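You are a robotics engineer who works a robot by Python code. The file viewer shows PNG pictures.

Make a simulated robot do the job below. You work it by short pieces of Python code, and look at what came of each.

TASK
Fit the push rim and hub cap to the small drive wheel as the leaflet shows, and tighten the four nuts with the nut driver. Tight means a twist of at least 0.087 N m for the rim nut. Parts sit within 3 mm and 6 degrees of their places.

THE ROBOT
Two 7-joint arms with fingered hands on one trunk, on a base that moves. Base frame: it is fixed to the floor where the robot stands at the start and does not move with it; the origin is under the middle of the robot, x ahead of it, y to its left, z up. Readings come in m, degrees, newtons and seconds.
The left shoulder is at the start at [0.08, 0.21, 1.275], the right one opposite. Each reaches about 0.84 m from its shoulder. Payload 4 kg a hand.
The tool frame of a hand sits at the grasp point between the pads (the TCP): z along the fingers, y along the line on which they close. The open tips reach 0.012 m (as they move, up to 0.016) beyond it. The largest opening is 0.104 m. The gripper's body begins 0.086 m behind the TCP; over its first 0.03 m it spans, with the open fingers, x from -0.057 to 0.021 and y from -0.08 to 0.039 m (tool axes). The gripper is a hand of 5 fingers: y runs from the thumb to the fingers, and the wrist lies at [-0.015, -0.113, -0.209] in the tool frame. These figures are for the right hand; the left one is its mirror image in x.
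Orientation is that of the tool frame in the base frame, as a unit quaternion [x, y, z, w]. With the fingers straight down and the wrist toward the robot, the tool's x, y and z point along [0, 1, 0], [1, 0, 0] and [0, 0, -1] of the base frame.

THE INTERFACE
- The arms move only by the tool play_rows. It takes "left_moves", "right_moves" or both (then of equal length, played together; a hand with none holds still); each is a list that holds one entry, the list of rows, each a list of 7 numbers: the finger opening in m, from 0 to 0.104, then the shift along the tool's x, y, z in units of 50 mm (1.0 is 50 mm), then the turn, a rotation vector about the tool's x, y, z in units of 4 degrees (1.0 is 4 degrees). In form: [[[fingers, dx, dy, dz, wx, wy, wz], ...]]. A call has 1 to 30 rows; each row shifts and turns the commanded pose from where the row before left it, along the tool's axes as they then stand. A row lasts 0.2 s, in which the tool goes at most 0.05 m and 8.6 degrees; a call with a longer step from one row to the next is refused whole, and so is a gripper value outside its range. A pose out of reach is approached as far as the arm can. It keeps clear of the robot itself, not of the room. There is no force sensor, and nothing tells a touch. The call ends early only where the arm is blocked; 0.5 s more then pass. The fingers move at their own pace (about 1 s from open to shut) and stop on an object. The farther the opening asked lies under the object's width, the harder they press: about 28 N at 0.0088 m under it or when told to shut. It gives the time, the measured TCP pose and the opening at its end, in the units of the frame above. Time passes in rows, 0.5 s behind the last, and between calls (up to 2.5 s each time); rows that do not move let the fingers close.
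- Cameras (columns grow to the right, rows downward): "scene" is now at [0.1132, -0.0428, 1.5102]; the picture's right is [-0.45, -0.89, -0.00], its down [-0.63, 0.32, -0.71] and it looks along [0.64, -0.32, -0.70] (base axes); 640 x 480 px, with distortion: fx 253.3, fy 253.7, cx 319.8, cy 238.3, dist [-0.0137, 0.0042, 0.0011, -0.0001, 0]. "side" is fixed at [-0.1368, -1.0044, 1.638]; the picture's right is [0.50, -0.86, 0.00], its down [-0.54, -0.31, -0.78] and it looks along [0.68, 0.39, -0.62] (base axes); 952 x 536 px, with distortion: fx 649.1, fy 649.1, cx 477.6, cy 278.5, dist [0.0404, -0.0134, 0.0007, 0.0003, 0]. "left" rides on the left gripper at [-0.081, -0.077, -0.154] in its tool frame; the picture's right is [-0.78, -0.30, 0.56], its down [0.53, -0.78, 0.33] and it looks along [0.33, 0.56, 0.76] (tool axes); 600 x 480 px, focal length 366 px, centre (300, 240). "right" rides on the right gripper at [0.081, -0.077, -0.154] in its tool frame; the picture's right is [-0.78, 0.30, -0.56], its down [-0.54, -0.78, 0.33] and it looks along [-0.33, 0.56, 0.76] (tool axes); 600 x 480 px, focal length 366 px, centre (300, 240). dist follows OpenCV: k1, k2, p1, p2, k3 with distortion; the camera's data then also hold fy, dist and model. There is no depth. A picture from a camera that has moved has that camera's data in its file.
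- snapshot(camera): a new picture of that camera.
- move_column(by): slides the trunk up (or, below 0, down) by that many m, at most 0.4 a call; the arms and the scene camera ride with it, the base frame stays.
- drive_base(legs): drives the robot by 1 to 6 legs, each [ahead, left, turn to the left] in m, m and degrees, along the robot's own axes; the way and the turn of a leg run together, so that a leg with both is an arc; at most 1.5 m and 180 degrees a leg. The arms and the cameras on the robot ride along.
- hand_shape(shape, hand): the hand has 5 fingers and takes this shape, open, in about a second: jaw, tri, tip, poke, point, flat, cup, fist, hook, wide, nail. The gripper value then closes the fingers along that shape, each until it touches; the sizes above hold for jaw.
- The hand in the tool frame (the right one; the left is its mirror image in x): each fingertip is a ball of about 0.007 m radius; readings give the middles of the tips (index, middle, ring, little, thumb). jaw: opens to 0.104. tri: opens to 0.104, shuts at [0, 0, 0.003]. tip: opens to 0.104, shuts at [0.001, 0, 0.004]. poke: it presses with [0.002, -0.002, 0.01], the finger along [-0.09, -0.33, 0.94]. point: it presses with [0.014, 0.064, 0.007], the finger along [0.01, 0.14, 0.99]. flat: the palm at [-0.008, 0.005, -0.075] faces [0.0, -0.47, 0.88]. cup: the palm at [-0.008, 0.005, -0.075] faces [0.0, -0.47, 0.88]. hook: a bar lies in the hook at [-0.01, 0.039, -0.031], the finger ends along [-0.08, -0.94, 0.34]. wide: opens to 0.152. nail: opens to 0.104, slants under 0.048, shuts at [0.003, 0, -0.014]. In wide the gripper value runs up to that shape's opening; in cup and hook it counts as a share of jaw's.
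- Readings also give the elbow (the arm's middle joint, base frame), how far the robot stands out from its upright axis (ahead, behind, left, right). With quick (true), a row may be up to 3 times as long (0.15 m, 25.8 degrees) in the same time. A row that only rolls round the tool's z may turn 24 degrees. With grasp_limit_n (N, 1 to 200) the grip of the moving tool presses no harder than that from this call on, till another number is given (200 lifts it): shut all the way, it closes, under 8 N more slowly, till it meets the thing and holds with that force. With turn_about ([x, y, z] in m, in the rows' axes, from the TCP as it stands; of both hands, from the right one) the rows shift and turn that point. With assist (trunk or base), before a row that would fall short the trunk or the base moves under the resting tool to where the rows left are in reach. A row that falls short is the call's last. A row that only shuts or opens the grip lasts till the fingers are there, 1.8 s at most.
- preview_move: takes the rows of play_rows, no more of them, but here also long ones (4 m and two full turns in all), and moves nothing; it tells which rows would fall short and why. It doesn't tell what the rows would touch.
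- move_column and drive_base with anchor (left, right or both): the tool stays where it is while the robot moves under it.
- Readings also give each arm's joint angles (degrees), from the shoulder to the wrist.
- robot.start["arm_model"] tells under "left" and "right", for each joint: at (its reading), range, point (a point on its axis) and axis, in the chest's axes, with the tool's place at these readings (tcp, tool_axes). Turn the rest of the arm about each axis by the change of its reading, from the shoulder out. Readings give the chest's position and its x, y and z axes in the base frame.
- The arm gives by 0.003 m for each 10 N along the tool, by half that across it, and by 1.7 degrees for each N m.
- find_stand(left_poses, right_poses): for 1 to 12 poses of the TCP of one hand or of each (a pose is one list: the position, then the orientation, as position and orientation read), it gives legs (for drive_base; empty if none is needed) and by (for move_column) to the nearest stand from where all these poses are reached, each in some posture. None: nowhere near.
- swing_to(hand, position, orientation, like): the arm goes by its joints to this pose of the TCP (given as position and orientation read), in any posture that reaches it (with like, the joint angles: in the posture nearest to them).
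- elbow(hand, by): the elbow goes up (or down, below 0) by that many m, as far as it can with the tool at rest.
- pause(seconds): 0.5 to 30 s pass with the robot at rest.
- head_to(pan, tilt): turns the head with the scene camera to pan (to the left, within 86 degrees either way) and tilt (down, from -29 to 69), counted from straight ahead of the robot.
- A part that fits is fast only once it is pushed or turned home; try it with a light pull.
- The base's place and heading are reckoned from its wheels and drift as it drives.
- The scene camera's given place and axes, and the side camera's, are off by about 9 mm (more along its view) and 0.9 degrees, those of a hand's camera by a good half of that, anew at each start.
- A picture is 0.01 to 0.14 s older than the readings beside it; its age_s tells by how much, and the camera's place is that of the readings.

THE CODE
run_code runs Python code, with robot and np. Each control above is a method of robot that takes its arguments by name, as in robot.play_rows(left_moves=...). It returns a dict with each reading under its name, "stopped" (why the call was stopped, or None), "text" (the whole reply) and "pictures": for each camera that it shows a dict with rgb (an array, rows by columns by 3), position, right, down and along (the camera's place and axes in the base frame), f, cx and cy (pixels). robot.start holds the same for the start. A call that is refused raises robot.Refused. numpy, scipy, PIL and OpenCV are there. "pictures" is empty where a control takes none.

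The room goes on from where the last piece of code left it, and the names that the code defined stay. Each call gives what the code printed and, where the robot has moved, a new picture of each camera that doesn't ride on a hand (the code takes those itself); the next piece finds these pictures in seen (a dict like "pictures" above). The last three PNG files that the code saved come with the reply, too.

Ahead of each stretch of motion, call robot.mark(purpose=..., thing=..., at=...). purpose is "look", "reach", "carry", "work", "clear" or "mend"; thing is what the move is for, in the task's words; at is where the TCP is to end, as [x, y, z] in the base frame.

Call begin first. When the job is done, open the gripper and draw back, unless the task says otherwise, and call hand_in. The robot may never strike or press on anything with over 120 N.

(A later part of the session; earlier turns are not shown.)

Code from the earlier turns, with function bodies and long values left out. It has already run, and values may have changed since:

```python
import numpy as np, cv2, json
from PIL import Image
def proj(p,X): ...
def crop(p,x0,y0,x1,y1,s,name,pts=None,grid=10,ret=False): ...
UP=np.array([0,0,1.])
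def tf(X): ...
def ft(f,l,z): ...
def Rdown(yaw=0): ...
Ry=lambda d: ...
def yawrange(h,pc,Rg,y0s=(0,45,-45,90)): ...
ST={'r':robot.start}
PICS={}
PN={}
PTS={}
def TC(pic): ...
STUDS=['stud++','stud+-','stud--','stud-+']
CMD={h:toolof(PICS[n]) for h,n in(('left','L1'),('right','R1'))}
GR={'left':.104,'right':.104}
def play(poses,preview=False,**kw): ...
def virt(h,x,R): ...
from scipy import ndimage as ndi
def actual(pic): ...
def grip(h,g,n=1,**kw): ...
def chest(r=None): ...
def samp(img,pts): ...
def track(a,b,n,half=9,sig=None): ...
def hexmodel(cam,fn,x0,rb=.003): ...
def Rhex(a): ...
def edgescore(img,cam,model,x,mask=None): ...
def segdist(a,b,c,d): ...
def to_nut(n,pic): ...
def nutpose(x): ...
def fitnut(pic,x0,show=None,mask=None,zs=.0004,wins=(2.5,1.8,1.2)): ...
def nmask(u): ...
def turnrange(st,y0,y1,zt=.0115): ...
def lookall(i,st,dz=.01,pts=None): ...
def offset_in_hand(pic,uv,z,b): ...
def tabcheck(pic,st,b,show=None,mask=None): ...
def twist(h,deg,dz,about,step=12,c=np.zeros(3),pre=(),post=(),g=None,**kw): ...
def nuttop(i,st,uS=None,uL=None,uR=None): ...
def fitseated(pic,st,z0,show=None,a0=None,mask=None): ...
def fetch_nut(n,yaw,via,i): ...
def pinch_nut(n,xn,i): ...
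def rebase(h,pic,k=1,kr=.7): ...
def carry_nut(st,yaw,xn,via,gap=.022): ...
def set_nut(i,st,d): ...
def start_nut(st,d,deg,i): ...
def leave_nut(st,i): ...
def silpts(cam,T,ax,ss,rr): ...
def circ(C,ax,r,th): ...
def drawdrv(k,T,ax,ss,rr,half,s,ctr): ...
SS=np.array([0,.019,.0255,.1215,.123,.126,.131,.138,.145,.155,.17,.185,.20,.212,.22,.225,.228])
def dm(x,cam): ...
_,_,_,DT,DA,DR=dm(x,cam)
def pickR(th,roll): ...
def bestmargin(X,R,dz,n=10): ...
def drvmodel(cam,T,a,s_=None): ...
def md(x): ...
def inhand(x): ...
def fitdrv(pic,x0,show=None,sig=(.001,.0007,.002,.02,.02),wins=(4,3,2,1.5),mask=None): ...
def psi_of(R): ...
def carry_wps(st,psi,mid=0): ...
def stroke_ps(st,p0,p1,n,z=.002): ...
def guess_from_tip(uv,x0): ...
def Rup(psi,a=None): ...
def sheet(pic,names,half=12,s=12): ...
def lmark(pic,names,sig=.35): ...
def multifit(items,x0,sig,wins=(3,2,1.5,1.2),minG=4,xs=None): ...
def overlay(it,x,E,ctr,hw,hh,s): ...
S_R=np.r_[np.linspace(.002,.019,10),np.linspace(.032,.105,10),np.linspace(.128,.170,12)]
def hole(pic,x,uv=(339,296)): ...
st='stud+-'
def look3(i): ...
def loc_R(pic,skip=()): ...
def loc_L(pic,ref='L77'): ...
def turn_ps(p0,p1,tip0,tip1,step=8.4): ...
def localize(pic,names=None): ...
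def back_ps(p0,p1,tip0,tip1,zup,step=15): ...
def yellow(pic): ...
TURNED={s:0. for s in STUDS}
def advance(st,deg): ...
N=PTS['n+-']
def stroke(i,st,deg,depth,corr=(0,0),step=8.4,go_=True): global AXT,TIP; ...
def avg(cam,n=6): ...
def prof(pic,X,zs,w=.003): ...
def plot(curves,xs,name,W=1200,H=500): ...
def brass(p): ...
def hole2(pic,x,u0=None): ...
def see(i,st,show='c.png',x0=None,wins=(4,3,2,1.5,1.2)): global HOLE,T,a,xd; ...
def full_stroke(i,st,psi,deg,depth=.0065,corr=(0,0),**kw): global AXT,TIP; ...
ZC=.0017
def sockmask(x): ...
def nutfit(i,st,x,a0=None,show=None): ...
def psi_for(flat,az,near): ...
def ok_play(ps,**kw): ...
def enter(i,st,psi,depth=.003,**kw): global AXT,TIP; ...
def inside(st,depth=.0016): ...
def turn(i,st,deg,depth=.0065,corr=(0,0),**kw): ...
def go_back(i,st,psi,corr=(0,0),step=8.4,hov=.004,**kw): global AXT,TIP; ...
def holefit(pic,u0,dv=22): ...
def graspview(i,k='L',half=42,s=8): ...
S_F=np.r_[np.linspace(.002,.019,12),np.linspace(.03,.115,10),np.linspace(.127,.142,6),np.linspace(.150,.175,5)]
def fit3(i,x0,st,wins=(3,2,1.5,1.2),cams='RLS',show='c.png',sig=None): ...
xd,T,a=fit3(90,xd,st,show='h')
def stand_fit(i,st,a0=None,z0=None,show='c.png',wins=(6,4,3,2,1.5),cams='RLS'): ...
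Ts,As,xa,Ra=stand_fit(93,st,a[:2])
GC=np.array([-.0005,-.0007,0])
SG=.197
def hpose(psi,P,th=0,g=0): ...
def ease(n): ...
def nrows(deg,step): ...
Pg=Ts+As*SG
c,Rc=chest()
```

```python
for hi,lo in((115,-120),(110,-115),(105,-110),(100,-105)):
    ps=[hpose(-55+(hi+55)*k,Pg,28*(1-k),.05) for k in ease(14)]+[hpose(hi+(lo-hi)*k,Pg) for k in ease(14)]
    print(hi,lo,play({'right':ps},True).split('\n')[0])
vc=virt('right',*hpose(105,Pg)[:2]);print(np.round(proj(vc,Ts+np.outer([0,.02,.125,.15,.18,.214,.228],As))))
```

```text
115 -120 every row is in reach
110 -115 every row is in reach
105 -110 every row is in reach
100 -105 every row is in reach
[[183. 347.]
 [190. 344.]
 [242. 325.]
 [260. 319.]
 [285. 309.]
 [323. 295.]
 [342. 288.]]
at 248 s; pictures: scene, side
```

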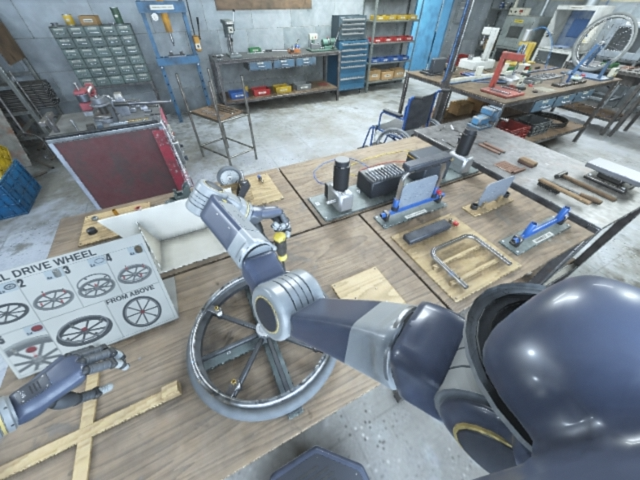

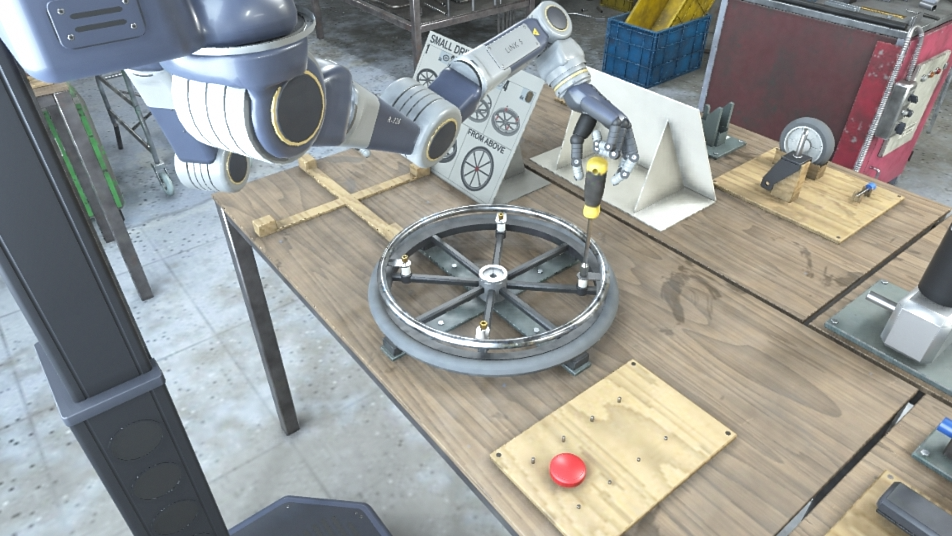

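```python
CMD['right']=(xa,Ra)
tgt=Pg+ft(-.002,0,0);P0=xa+Ra@(GC+[-.001,0,.0007])
ps=[hpose(-54.7+164.7*k,P0+(tgt-P0)*k,28*(1-k),.056) for k in ease(nrows(165,14))]
robot.mark(purpose='reach',thing='nut driver',at=ps[-1][0].tolist());ok_play(ps,quick=True)
look3(94);loc_L('L94');loc_R('R94',['n+-']);Ts,As,xa,Ra=stand_fit(94,st,As[:2],Ts[2],show='b.png')
print('handle in tool',Ra.T@(Ts+As*SG-xa),ST['r']['right_joint angles'])
Image.fromarray(cv2.resize(PICS['R94']['rgb'],None,fx=1.5,fy=1.5,interpolation=cv2.INTER_CUBIC)).save('a.png')
```

```text
right t 251.3 tf [ 0.9444 -0.3931  1.1229] yaw/tilts [109.81  -0.07  -0.15] err [0.1 0.1 0.5] w 0.055 stop None
R94 cam-derived tf [ 0.9434 -0.3937  1.1229] yaw/tilts [109.7  -0.2  -0.1] vs cmd [-0.9 -0.6  0.5] [ 0.22 -0.03 -0.3 ]
n-+ [ 0.1 -1.3] hub [-0.1 -1.5] 
R94 loc [ 0.6 -0.8 -0.6] [-0.03 -0.01 -0.01] cost 1.0 2
94 foot [-0.   0.4  0.1] z 925.5 lean [-0.11  0.22] dpose [ 0.2 -0.4 -0.1] [0.65, 0.47, 0.45]
handle in tool [-0.0033  0.001  -0.0003] [4.0, 73.5, 14.3, 19.8, 20.3, -108.9, -112.1]
at 251 s; pictures: scene, side, a.png
```

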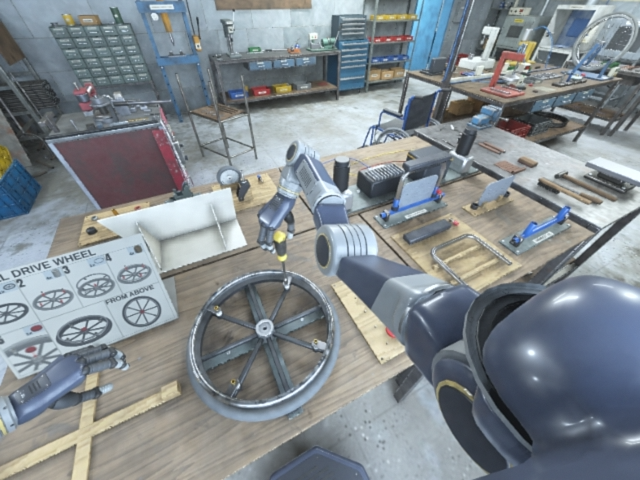

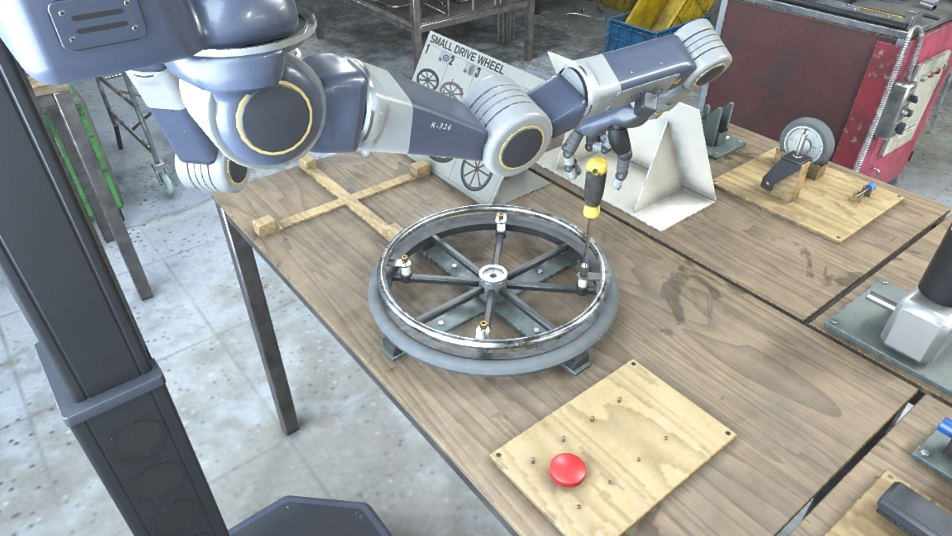

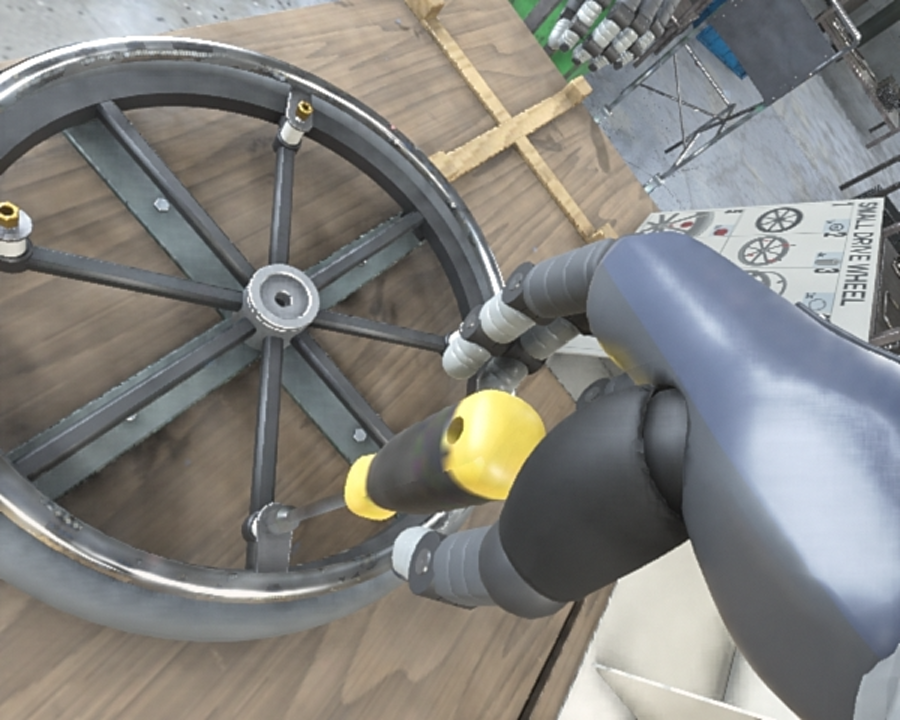

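```python
def stand_fit(i,st,a0=None,z0=None,show='c.png',wins=(5,3,2,1.5),cams='RLS'):
    """the driver standing on its nut: foot and lean in the room"""
    N=PTS['n'+st[4:]];sp=.0004 if f'R{i}' in PN else .001;a0=np.zeros(2) if a0 is None else a0;z0=.925 if z0 is None else z0
    def W(x): a=np.r_[x[3:5],1];return np.r_[N[:2]+x[:2],z0+x[2]],a/np.linalg.norm(a)
    items=[];SR=np.r_[np.linspace(.002,.019,6),np.linspace(.04,.085,5),np.linspace(.128,.17,10),np.linspace(.19,.224,12)]
    poly=np.array([(255,352),(275,345),(330,345),(352,300),(375,270),(600,270),(600,480),(255,480)],np.float32);poly2=np.array([(285,215),(600,100),(600,270),(350,268),(310,268),(290,258)],np.float32)
    free=lambda u:np.array([cv2.pointPolygonTest(poly,(float(p[0]),float(p[1])),False)<0 and cv2.pointPolygonTest(poly2,(float(p[0]),float(p[1])),False)<0 for p in u])
    for k in cams:
        cam=TC(f'{k}{i}')
        if k=='R': items.append((cam['rgb'],cam,lambda x,cam=cam:drvmodel(cam,W(x)[0]-x[5:8],W(x)[1],SR),free if GR['right']>.03 else (lambda u:u[:,0]<262),1))
        else: items.append((cam['rgb'],cam,lambda x,cam=cam:drvmodel(cam,*W(x),S_F),None,.5))
    x,sd,rm,E=multifit(items,np.r_[0,0,0,a0,0,0,0],[.0005,.0005,.001,.05,.05,sp,sp,sp],wins)
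    T,a=W(x);xa,Ra=actual(f'R{i}');xa=xa+x[5:8]
    print(i,'foot',np.round(tf(x[:3])*1e3,1),'z %.1f'%(T[2]*1e3),'lean',np.round(np.degrees(tf(a)[:2]),2),'dpose',np.round(tf(x[5:])*1e3,1),[r[0] for r in rm],'handle in tool',np.round(Ra.T@(T+a*SG-xa)*1e3,1))
    if show:
        Image.fromarray(np.hstack([overlay(it,x,e,T+a*(.16 if k=='R' else .11),*{'R':(105,70,4),'L':(56,70,4),'S':(35,70,4)}[k]) for k,it,e in zip(cams,items,E)])).save(show)
    return T,a,xa,Ra
def watch(i,st,show='c.png',**kw):
    global Ts,As,xa,Ra
    look3(i);loc_L(f'L{i}');loc_R(f'R{i}',['n'+st[4:]]+(['bolt4'] if st=='stud+-' else []));Ts,As,xa,Ra=stand_fit(i,st,As[:2]*.5,Ts[2],show,**kw)
Ts,As,xa,Ra=stand_fit(94,st,As[:2],Ts[2],show='b.png')
def grab_turn(p0,deg,corr=(0,0),step=20,th=0,shut=True):
    """trim onto the handle, close, and turn clockwise"""
    CMD['right']=(xa,Ra);Pg=Ts+As*SG;Pv=Ts+UP*SG
    ps=[hpose(p0,Pg,th,.04),hpose(p0,Pg,th,0)] if shut else []
    return ps+[hpose(p0-deg*k,Pg+(Pv+ft(corr[0],corr[1],0)-Pg)*k,th,0) for k in ease(nrows(deg,step))]
ps=grab_turn(110,220,(.002,0),step=18)
robot.mark(purpose='work',thing='rim nut',at=ps[-1][0].tolist());ok_play(ps,quick=True,grasp_limit_n=12);advance(st,215)
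watch(95,st);print(ST['r']['right_joint angles'],ST['r']['right_fingertips'])
```

```text
94 foot [0.  0.5 0.7] z 926.2 lean [-0.19 -0.04] dpose [ 0.4 -0.2 -0.1] [0.62, 0.47, 0.5] handle in tool [-2.5  0.2 -1.1]
right t 255.9 tf [ 0.9484 -0.3923  1.1248] yaw/tilts [-109.85   -0.34   -0.12] err [-1.6  1.8  1.6] w 0.0252 stop None
R95 cam-derived tf [ 0.9506 -0.392   1.1243] yaw/tilts [-109.75   -0.37   -0.07] vs cmd [0.7 2.1 1.1] [-0.32  0.19  0.25]

95 foot [-0.   0.3 -0.4] z 925.8 lean [0.5  0.51] dpose [-0.9  0.6 -0.1] [0.47, 0.43, 0.47] handle in tool [-0.3  0.4  1.4]
[-21.9, 72.1, 31.3, 25.4, -64.2, -110.1, 111.2] [[0.009, 0.0178, 0.0038], [-0.0087, 0.0181, 0.0039], [-0.0256, -0.0054, -0.0646], [-0.0363, -0.0061, -0.0702], [-0.0002, -0.0231, 0.0033]]
at 256 s; pictures: scene, side, b.png, c.png
```

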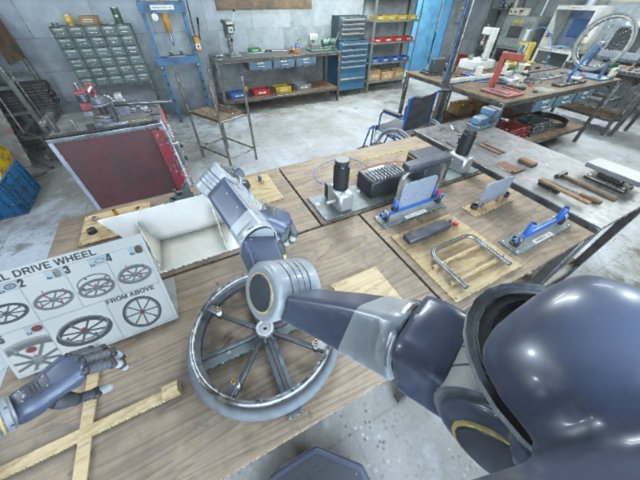

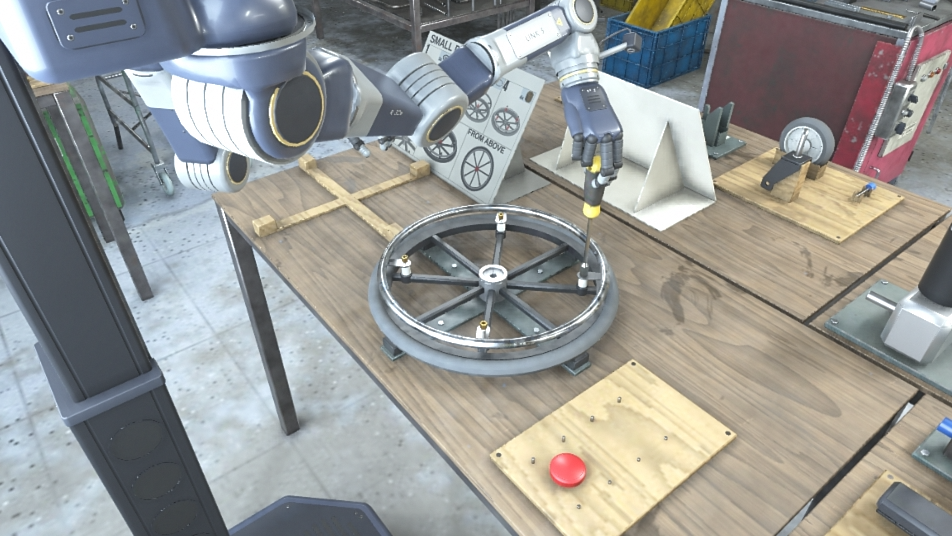

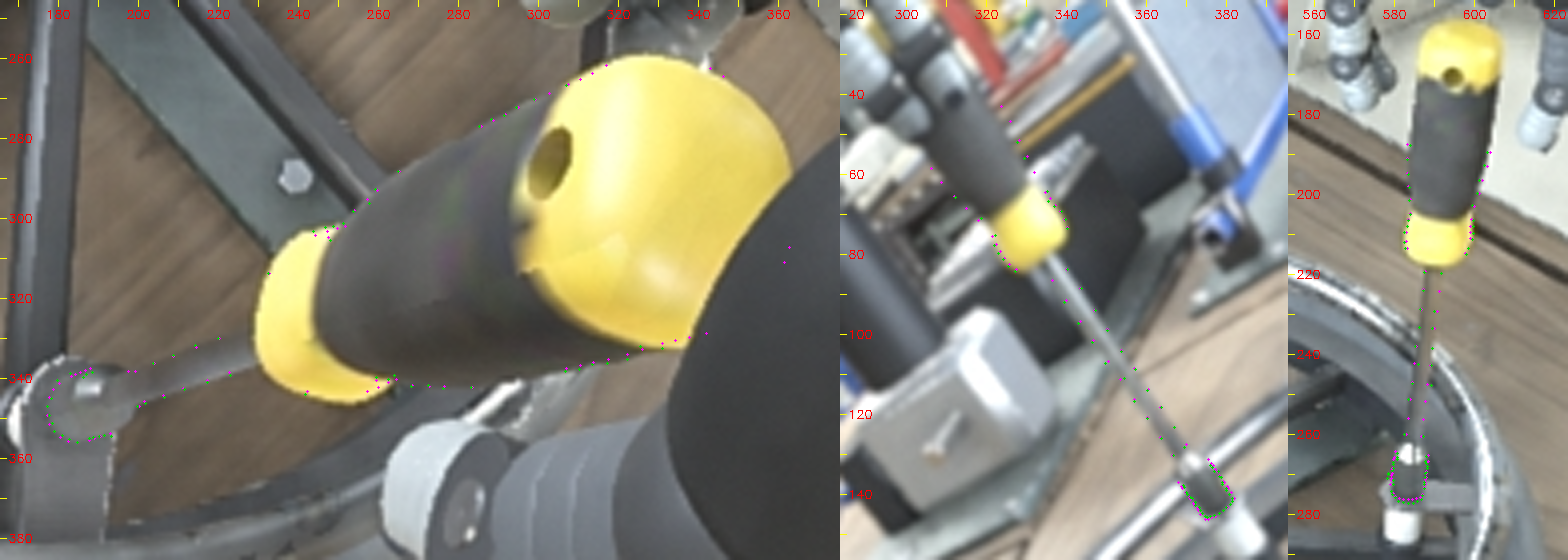

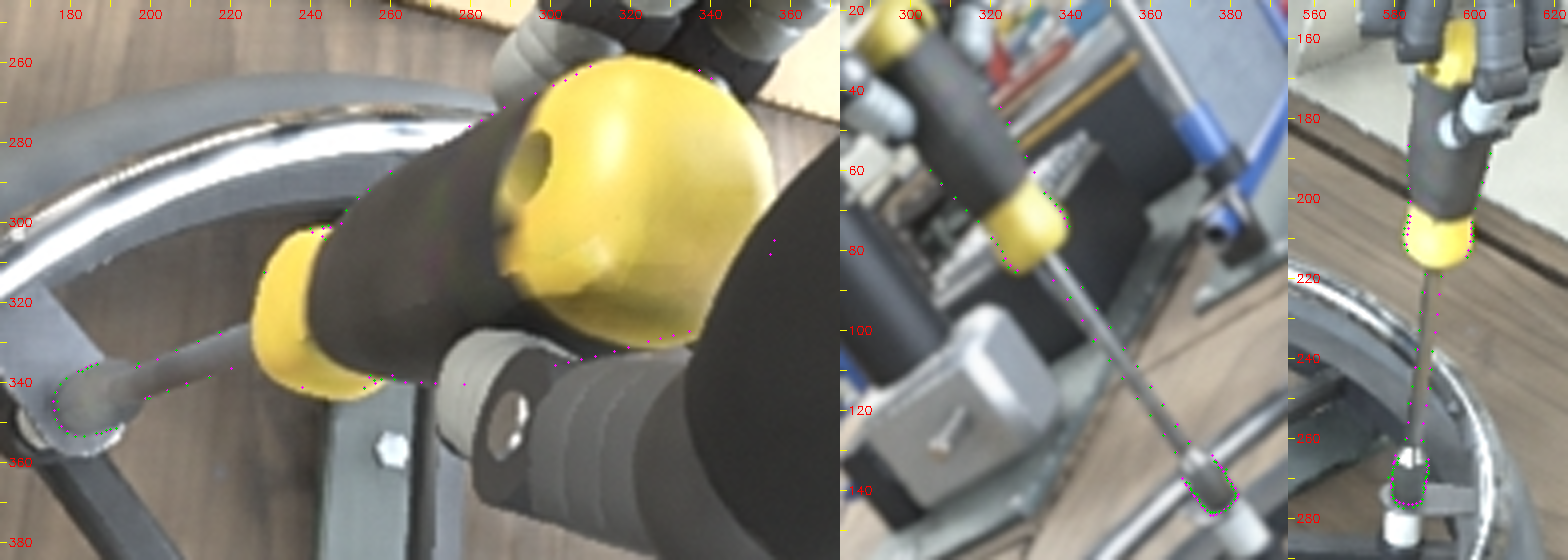

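```python
def unwrap(i,T,a,xa_,Ra_,k='R'):
    """the handle's rear end rolled out; columns are room azimuth (table frame, deg)"""
    cam=virt('right',xa_,Ra_) if k=='R' else TC(f'{k}{i}');cam=dict(PICS[f'{k}{i}'],**{q:cam[q] for q in('position','right','down','along')})
    v=tf(cam['position']-T);c0=np.degrees(np.arctan2(v[1],v[0]));az=np.round(c0)+np.arange(-75,76);s_=np.arange(.226,.195,-.0003)
    E=np.array([ft(np.cos(t),np.sin(t),0) for t in np.radians(az)]);P=T+s_[:,None,None]*a+np.interp(s_,SS,DR)[:,None,None]*.97*E[None]
    return samp(cam['rgb'].astype(np.float32),proj(cam,P.reshape(-1,3)).reshape(len(s_),len(az),2)),az
UW={}
def note_uw(i):
    im,az=unwrap(i,Ts,As,xa,Ra);UW[i]=(im,az,psi_of(Ra))
def show_uw(ids,name='a.png'):
    rows=[]
    for i in ids:
        im,az,ps_=UW[i];c=cv2.resize(np.clip(im,0,255).astype(np.uint8),None,fx=5,fy=2,interpolation=cv2.INTER_CUBIC).copy();rel=(az-ps_-90+180)%360-180
        for r_ in range(-120,121,10):
            X=int((r_-rel[0]+.5)*5)
            if 0<=X<c.shape[1]: cv2.line(c,(X,0),(X,8),(255,0,0),1);cv2.putText(c,str(r_),(X-10,20),0,.35,(255,0,0),1)
        cv2.putText(c,'%d psi %.0f'%(i,ps_),(5,c.shape[0]-6),0,.5,(0,255,255),1);rows.append(c)
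    if len(rows)%2: rows.append(rows[0]*0)
    n=len(rows)//2;Image.fromarray(np.hstack([np.vstack(rows[:n]),np.vstack(rows[n:])])).save(name)
def open_back(p1,corr=(0,0),step=20,th0=0,th1=0,p0=None,start=None):
    x0,R0_=CMD['right'] if start is None else start;p0=psi_of(R0_) if p0 is None else p0;P0=x0+R0_@GC;tg=Ts+UP*SG+ft(corr[0],corr[1],0)
    return [(x0,R0_,.05)]+[hpose(p0+(p1-p0)*k,P0+(tg-P0)*k,th0+(th1-th0)*k,.052) for k in ease(nrows(p1-p0,step))]
def work(ps,thing='rim nut',**kw):
    robot.mark(purpose='work',thing=thing,at=ps[-1][0].tolist());return ok_play(ps,quick=True,**kw)
note_uw(95);CMD['right']=(xa,Ra);Ts[2]=.9255
work(open_back(110,(0,.001)));watch(96,st,None);note_uw(96)
if np.linalg.norm(As[:2])<.02:
    ps=grab_turn(110,220,(.0005,-.0015));work(ps);advance(st,215);watch(97,st);note_uw(97);show_uw([95,96,97])
```

```text
right t 260.0 tf [ 0.9482 -0.3916  1.1241] yaw/tilts [110.27  -0.21  -0.08] err [1.3 0.3 1.6] w 0.0515 stop None
R96 cam-derived tf [ 0.949  -0.3932  1.1233] yaw/tilts [110.24  -0.14  -0.08] vs cmd [ 2.1 -1.2  0.8] [ 0.16 -0.02  0.24]
n-+ [0.9 0.8] hub [1.  0.5] 
R96 loc [-1.  -0.1  0.1] [0.   0.02 0.02] cost 0.6 2
96 foot [-0.   0.1  0. ] z 925.5 lean [-0.06  0.07] dpose [-0.1  0.   0.1] [0.57, 0.51, 0.44] handle in tool [0.5 0.3 1. ]
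right t 264.4 tf [ 0.9473 -0.3968  1.1216] yaw/tilts [-110.25    0.23    0.34] err [-1.  -0.8 -0.9] w 0.0257 stop None
R97 cam-derived tf [ 0.9471 -0.3951  1.1227] yaw/tilts [-110.32    0.19    0.36] vs cmd [-1.2  0.9  0.2] [ 0.05 -0.41 -0.32]

97 foot [-0.2  0.3 -0.1] z 925.4 lean [-0.3  -0.89] dpose [ 1.2 -1.  -0.4] [0.31, 0.49, 0.45] handle in tool [-1.6  1.1 -0.1]
at 264 s; pictures: scene, side, c.png, a.png
```

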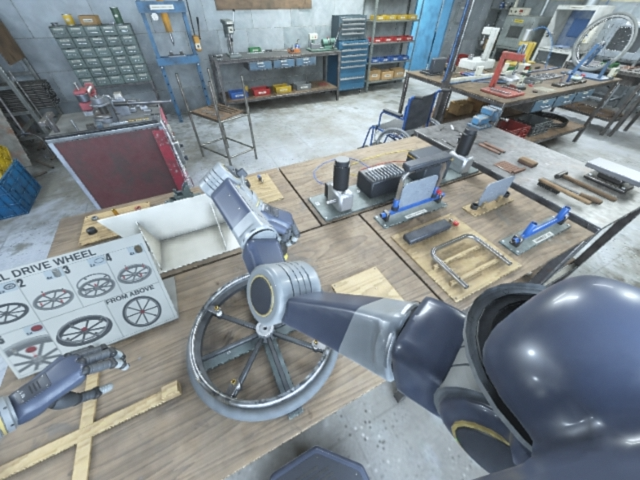

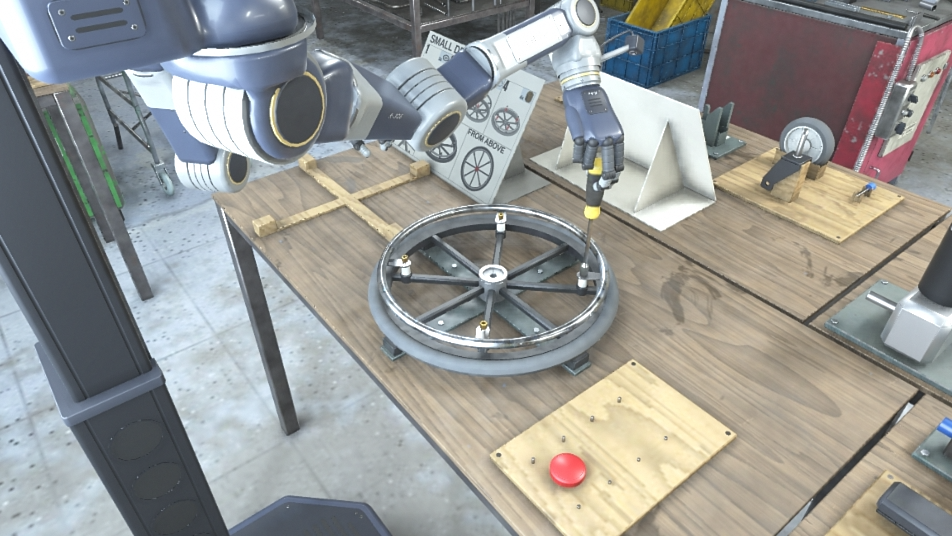

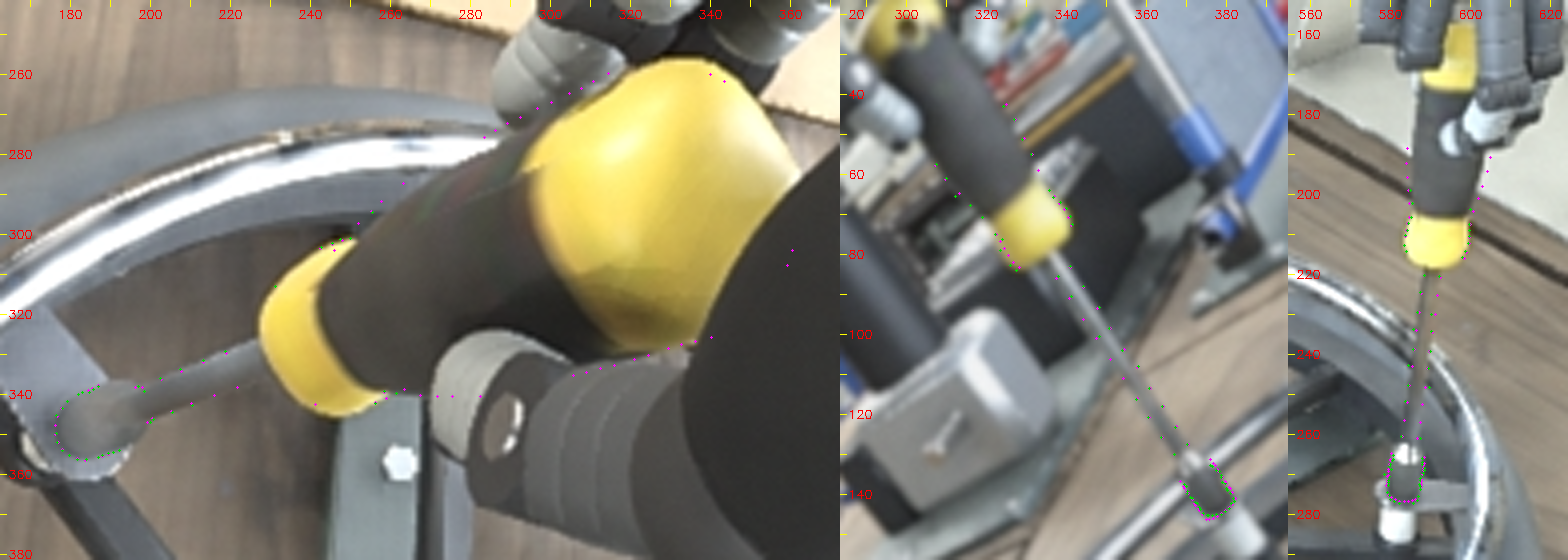

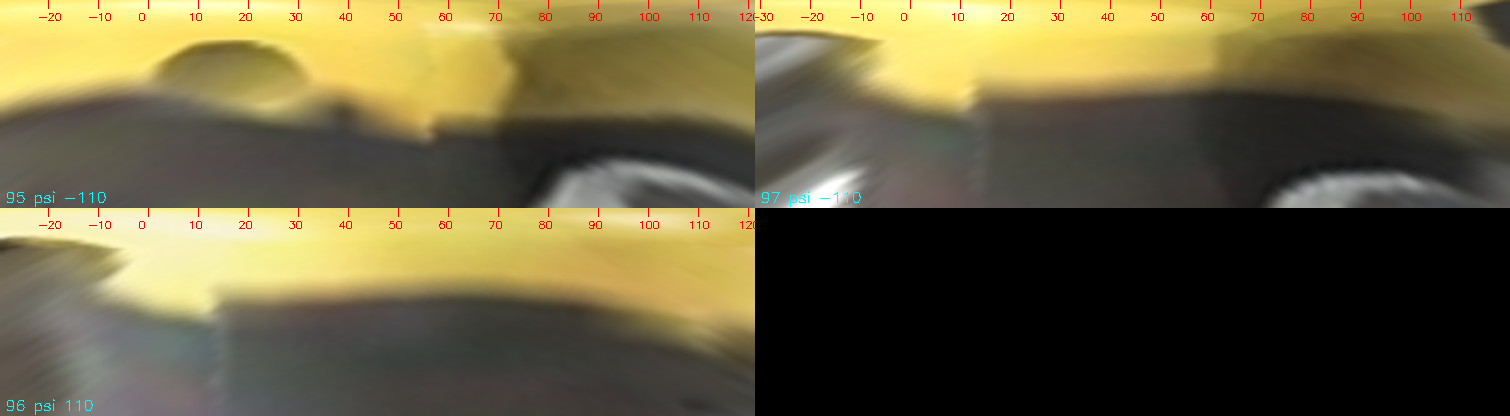

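```python
def feat(i):
    im,az,ps_=UW[i];rel=(az-ps_-90+180)%360-180;y=(im[...,0]+im[...,1]-2*im[...,2])/(im.sum(-1)+30);l=np.log(im.sum(-1)+30)
    f=[ndi.gaussian_filter(np.clip(y,0,.35)*4,1.5,order=(0,1)),ndi.gaussian_filter(l*(y>.12),1.5,order=(0,1))*.25,ndi.gaussian_filter(np.clip(y,0,.35)*4,1.5,order=(1,0))*.35]
    return np.stack(f,-1)[10:80],rel
def slip(i,j,lo=-20,hi=70):
    A,ra=feat(i);B,rb=feat(j);best=[]
    for s in range(lo,hi+1):
        cols=[c for c in np.arange(-5,72) if -5<=c+s<72]
        if len(cols)<18: continue
        ia=[np.argmin(abs(ra-c)) for c in cols];ib=[np.argmin(abs(rb-c-s)) for c in cols]
        sc=max((lambda p,q:(p*q).sum()/np.sqrt((p*p).sum()*(q*q).sum()+1e-9))(A[6:-6,ia],B[6+dz:B.shape[0]-6+dz,ib]) for dz in range(-6,7))
        best.append((sc,s))
    b=max(best);return b[1],round(float(b[0]),2)
print(slip(96,97),slip(96,95))
CMD['right']=(xa,Ra);Ts[2]=.9255
work(open_back(110,(-.0005,.001)));watch(98,st,None);note_uw(98)
if np.linalg.norm(As[:2])<.02:
    ps=grab_turn(110,110,(.0005,0));work(ps);advance(st,105);watch(99,st);note_uw(99);print(slip(98,99));show_uw([97,98,99])
```

```text
(-2, 0.78) (17, 0.38)
right t 269.5 tf [ 0.9456 -0.3911  1.1221] yaw/tilts [110.16  -0.15   0.07] err [-0.7  0.9 -0.4] w 0.051 stop None
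R98 cam-derived tf [ 0.9453 -0.3913  1.1227] yaw/tilts [110.18  -0.08   0.16] vs cmd [-1.   0.7  0.2] [0.03 0.17 0.18]
n-+ [0.7 0.3] hub [ 0.8 -0.1] 
R98 loc [-0.6 -0.4 -0. ] [-0.01  0.01  0.01] cost 0.4 2
98 foot [ 0.1  0.  -0.1] z 925.4 lean [-0.17  0.38] dpose [ 0.  -0.4  0. ] [0.74, 0.52, 0.46] handle in tool [-2.1 -1.   0.3]
right t 272.6 tf [ 0.9481 -0.3925  1.1231] yaw/tilts [-0.02 -0.07 -0.09] err [-0.8  0.7  0.7] w 0.0235 stop None
R99 cam-derived tf [ 0.9489 -0.3944  1.1219] yaw/tilts [ 0.   -0.22 -0.14] vs cmd [-0.1 -1.2 -0.5] [-0.14 -0.22 -0.  ]

99 foot [0.2 0.3 0. ] z 925.4 lean [-0.23  0.06] dpose [-1.1  1.9 -0.7] [0.42, 0.47, 0.45] handle in tool [-0.8 -0.7 -1.2]
(-1, 0.66)
at 273 s; pictures: scene, side, c.png, a.png
```

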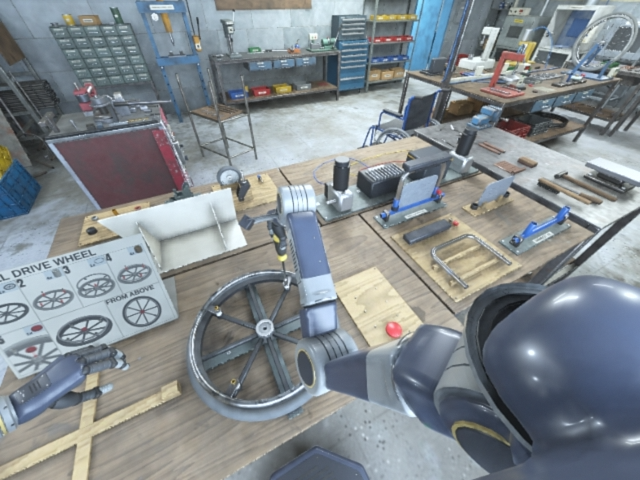

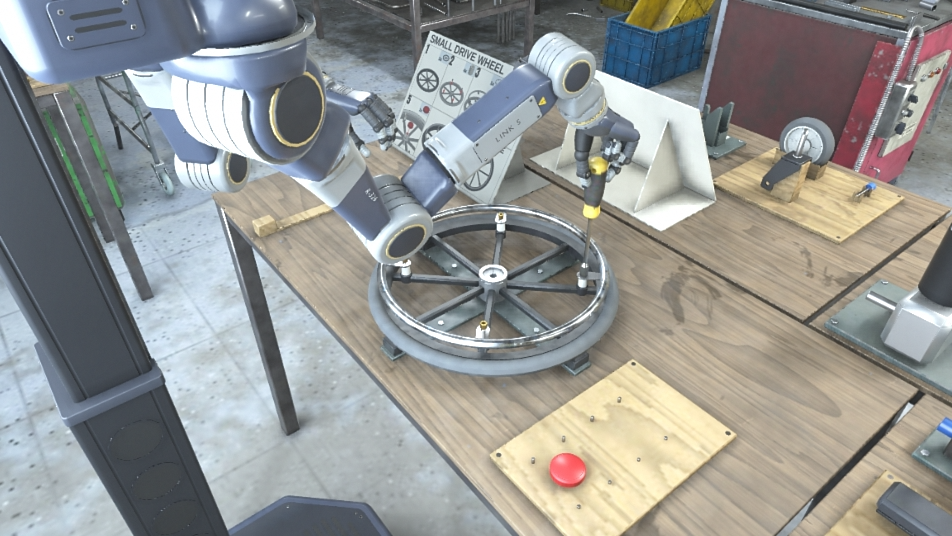

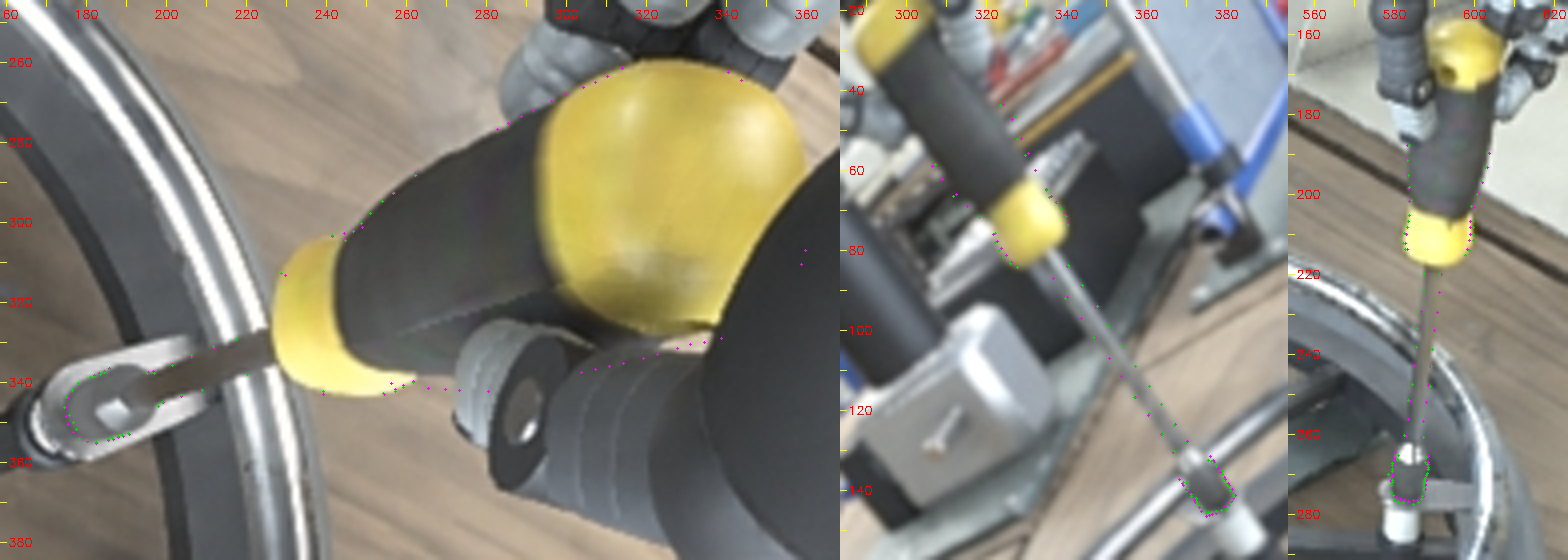

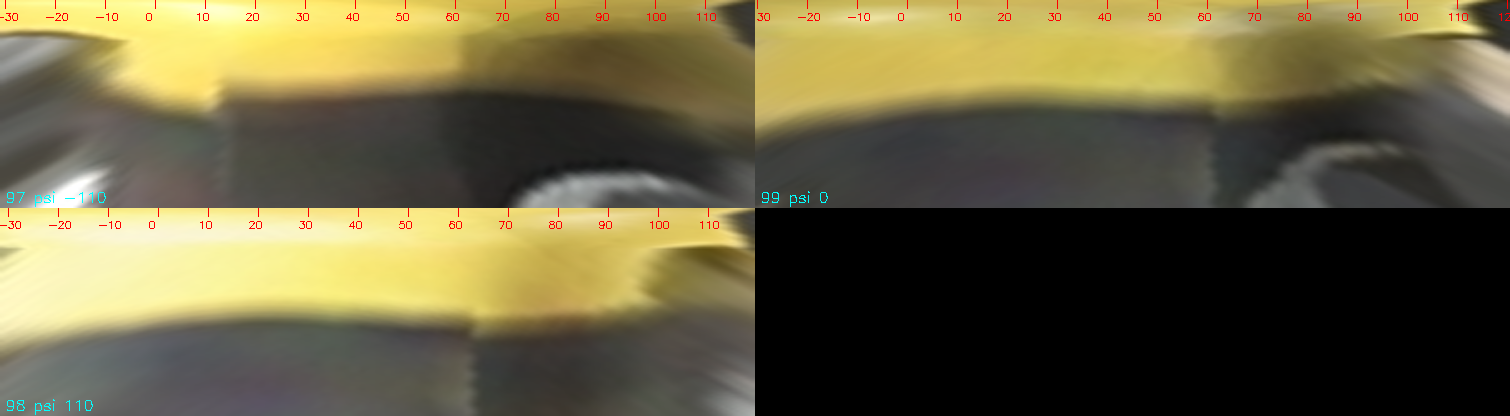

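```python
def part(deg,step=14,th=0):
    """more of the stroke, the grip kept"""
    CMD['right']=(xa,Ra);p0=psi_of(Ra);gc=Ra.T@(Ts+As*SG-xa);gc[:2]=(gc[:2]+GC[:2])/2;P0=xa+Ra@gc;Pv=np.r_[PTS['n'+st[4:]][:2],P0[2]]
    return [(lambda R,P:(P-R@gc,R,0))(Rdown(p0-deg*k)@Ry(-th),P0+(Pv-P0)*k) for k in ease(nrows(deg,step))]
ids=[98,99];i=99
for _ in range(2):
    i+=1;work(part(55));advance(st,55);watch(i,st);note_uw(i);ids.append(i);s=slip(98,i);print('slip',s,ST['r']['right_width'])
    if abs(s[0])>5 or s[1]<.5: break
show_uw(ids)
```

```text
right t 274.9 tf [ 0.9503 -0.3955  1.1216] yaw/tilts [-55.14   0.21  -0.15] err [ 1.7 -1.5  0.4] w 0.0235 stop None
R100 cam-derived tf [ 0.9504 -0.3948  1.1221] yaw/tilts [-55.26   0.06  -0.15] vs cmd [ 1.8 -0.8  0.9] [-0.04  0.16 -0.26]

100 foot [-0. -0.  0.] z 925.4 lean [0.5 0.2] dpose [ 0.1  0.3 -0.1] [0.62, 0.48, 0.44] handle in tool [-0.2 -1.7 -0.4]
slip (23, 0.47) 0.0235
at 275 s; pictures: scene, side, c.png, a.png
```

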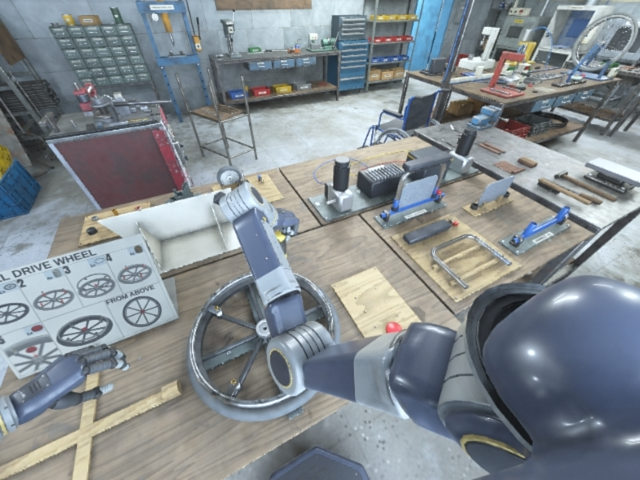

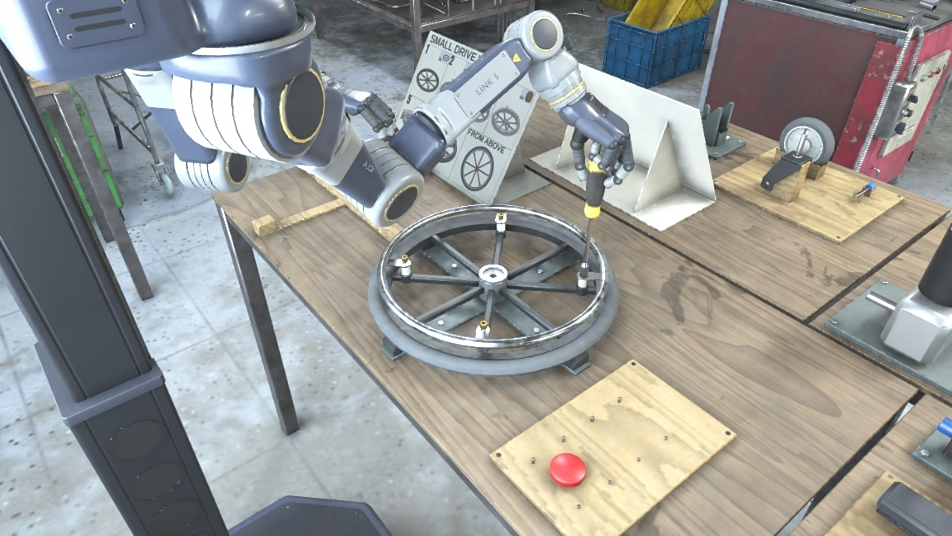

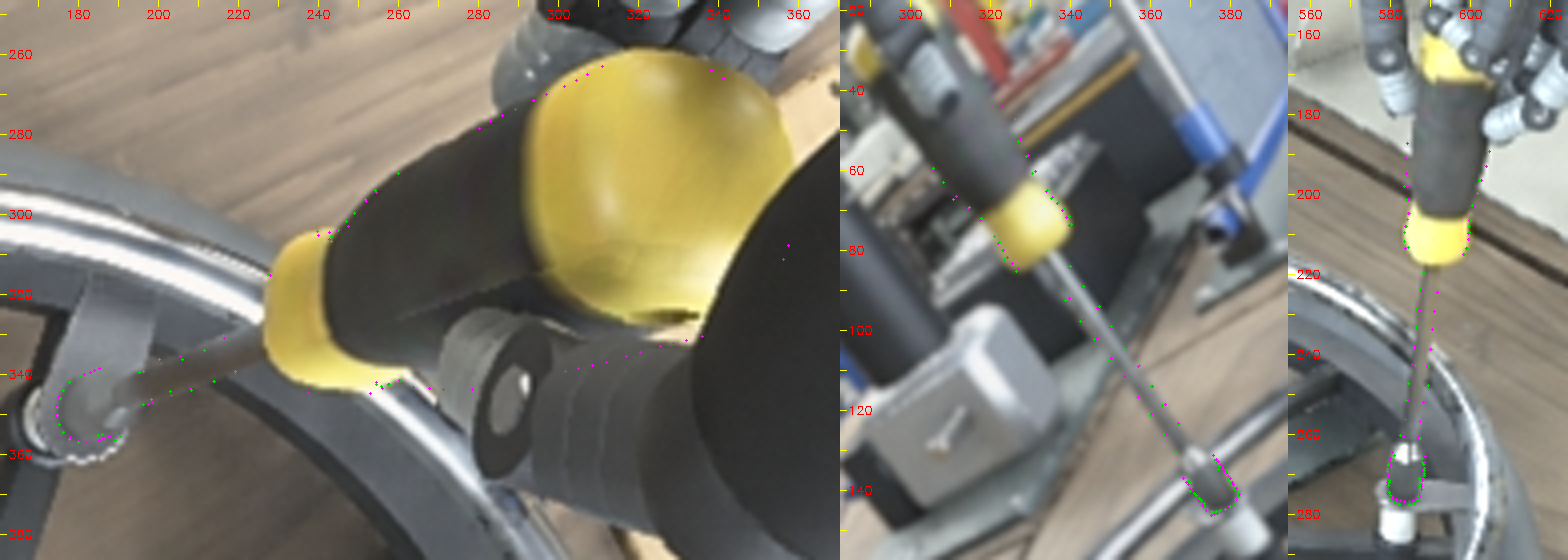

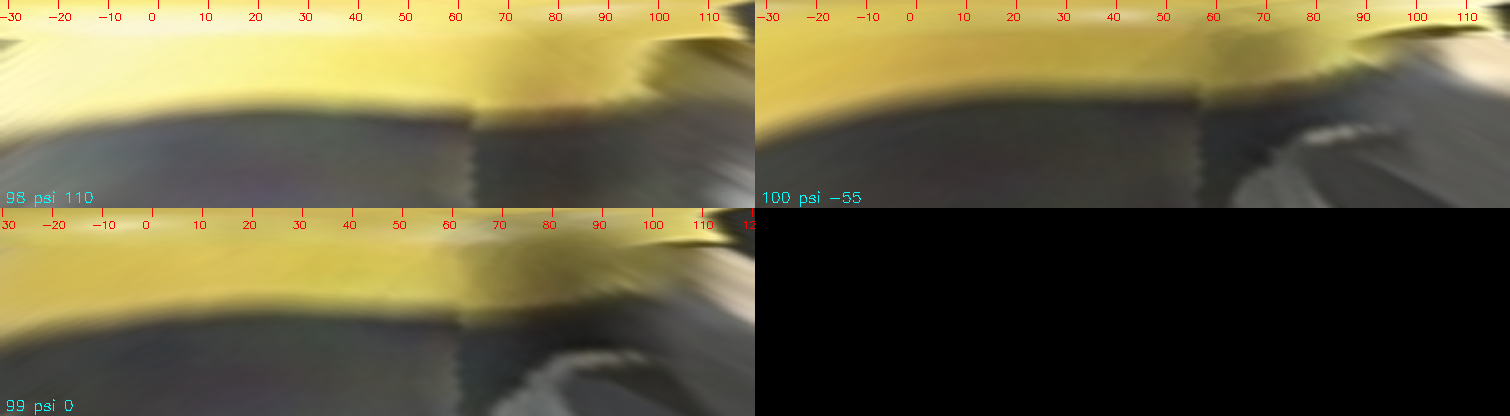

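```python
def rawrow(ids,name='b.png'):
    Image.fromarray(np.hstack([crop(PICS[f'R{i}'],220,240,370,370,3,None,ret=True,grid=20) for i in ids[-4:]])).save(name)
work(part(55));advance(st,55);watch(101,st,None);note_uw(101);ids.append(101);print(ST['r']['right_width'],ST['r']['right_fingertips'],TURNED);show_uw(ids);rawrow(ids)
```

```text
right t 276.9 tf [ 0.9483 -0.395   1.1228] yaw/tilts [-109.99    0.23    0.12] err [0.7 0.  0.8] w 0.0235 stop None
R101 cam-derived tf [ 0.9477 -0.396   1.1217] yaw/tilts [-110.03    0.07   -0.02] vs cmd [ 0.1 -0.9 -0.4] [ 0.08 -0.    0.24]

101 foot [0.1 0.  0. ] z 925.4 lean [-0.01 -0.06] dpose [-0.5  0.   0.4] [0.61, 0.46, 0.45] handle in tool [-0.2 -2.  -0.3]
0.0235 [[0.0094, 0.0161, 0.0038], [-0.0087, 0.0184, 0.0035], [-0.0251, -0.0044, -0.065], [-0.0369, -0.0054, -0.0702], [-0.0002, -0.0223, 0.0034]] {'stud++': 0.0, 'stud+-': 1546.0, 'stud--': 0.0, 'stud-+': 0.0}
at 277 s; pictures: scene, side, a.png, b.png
```

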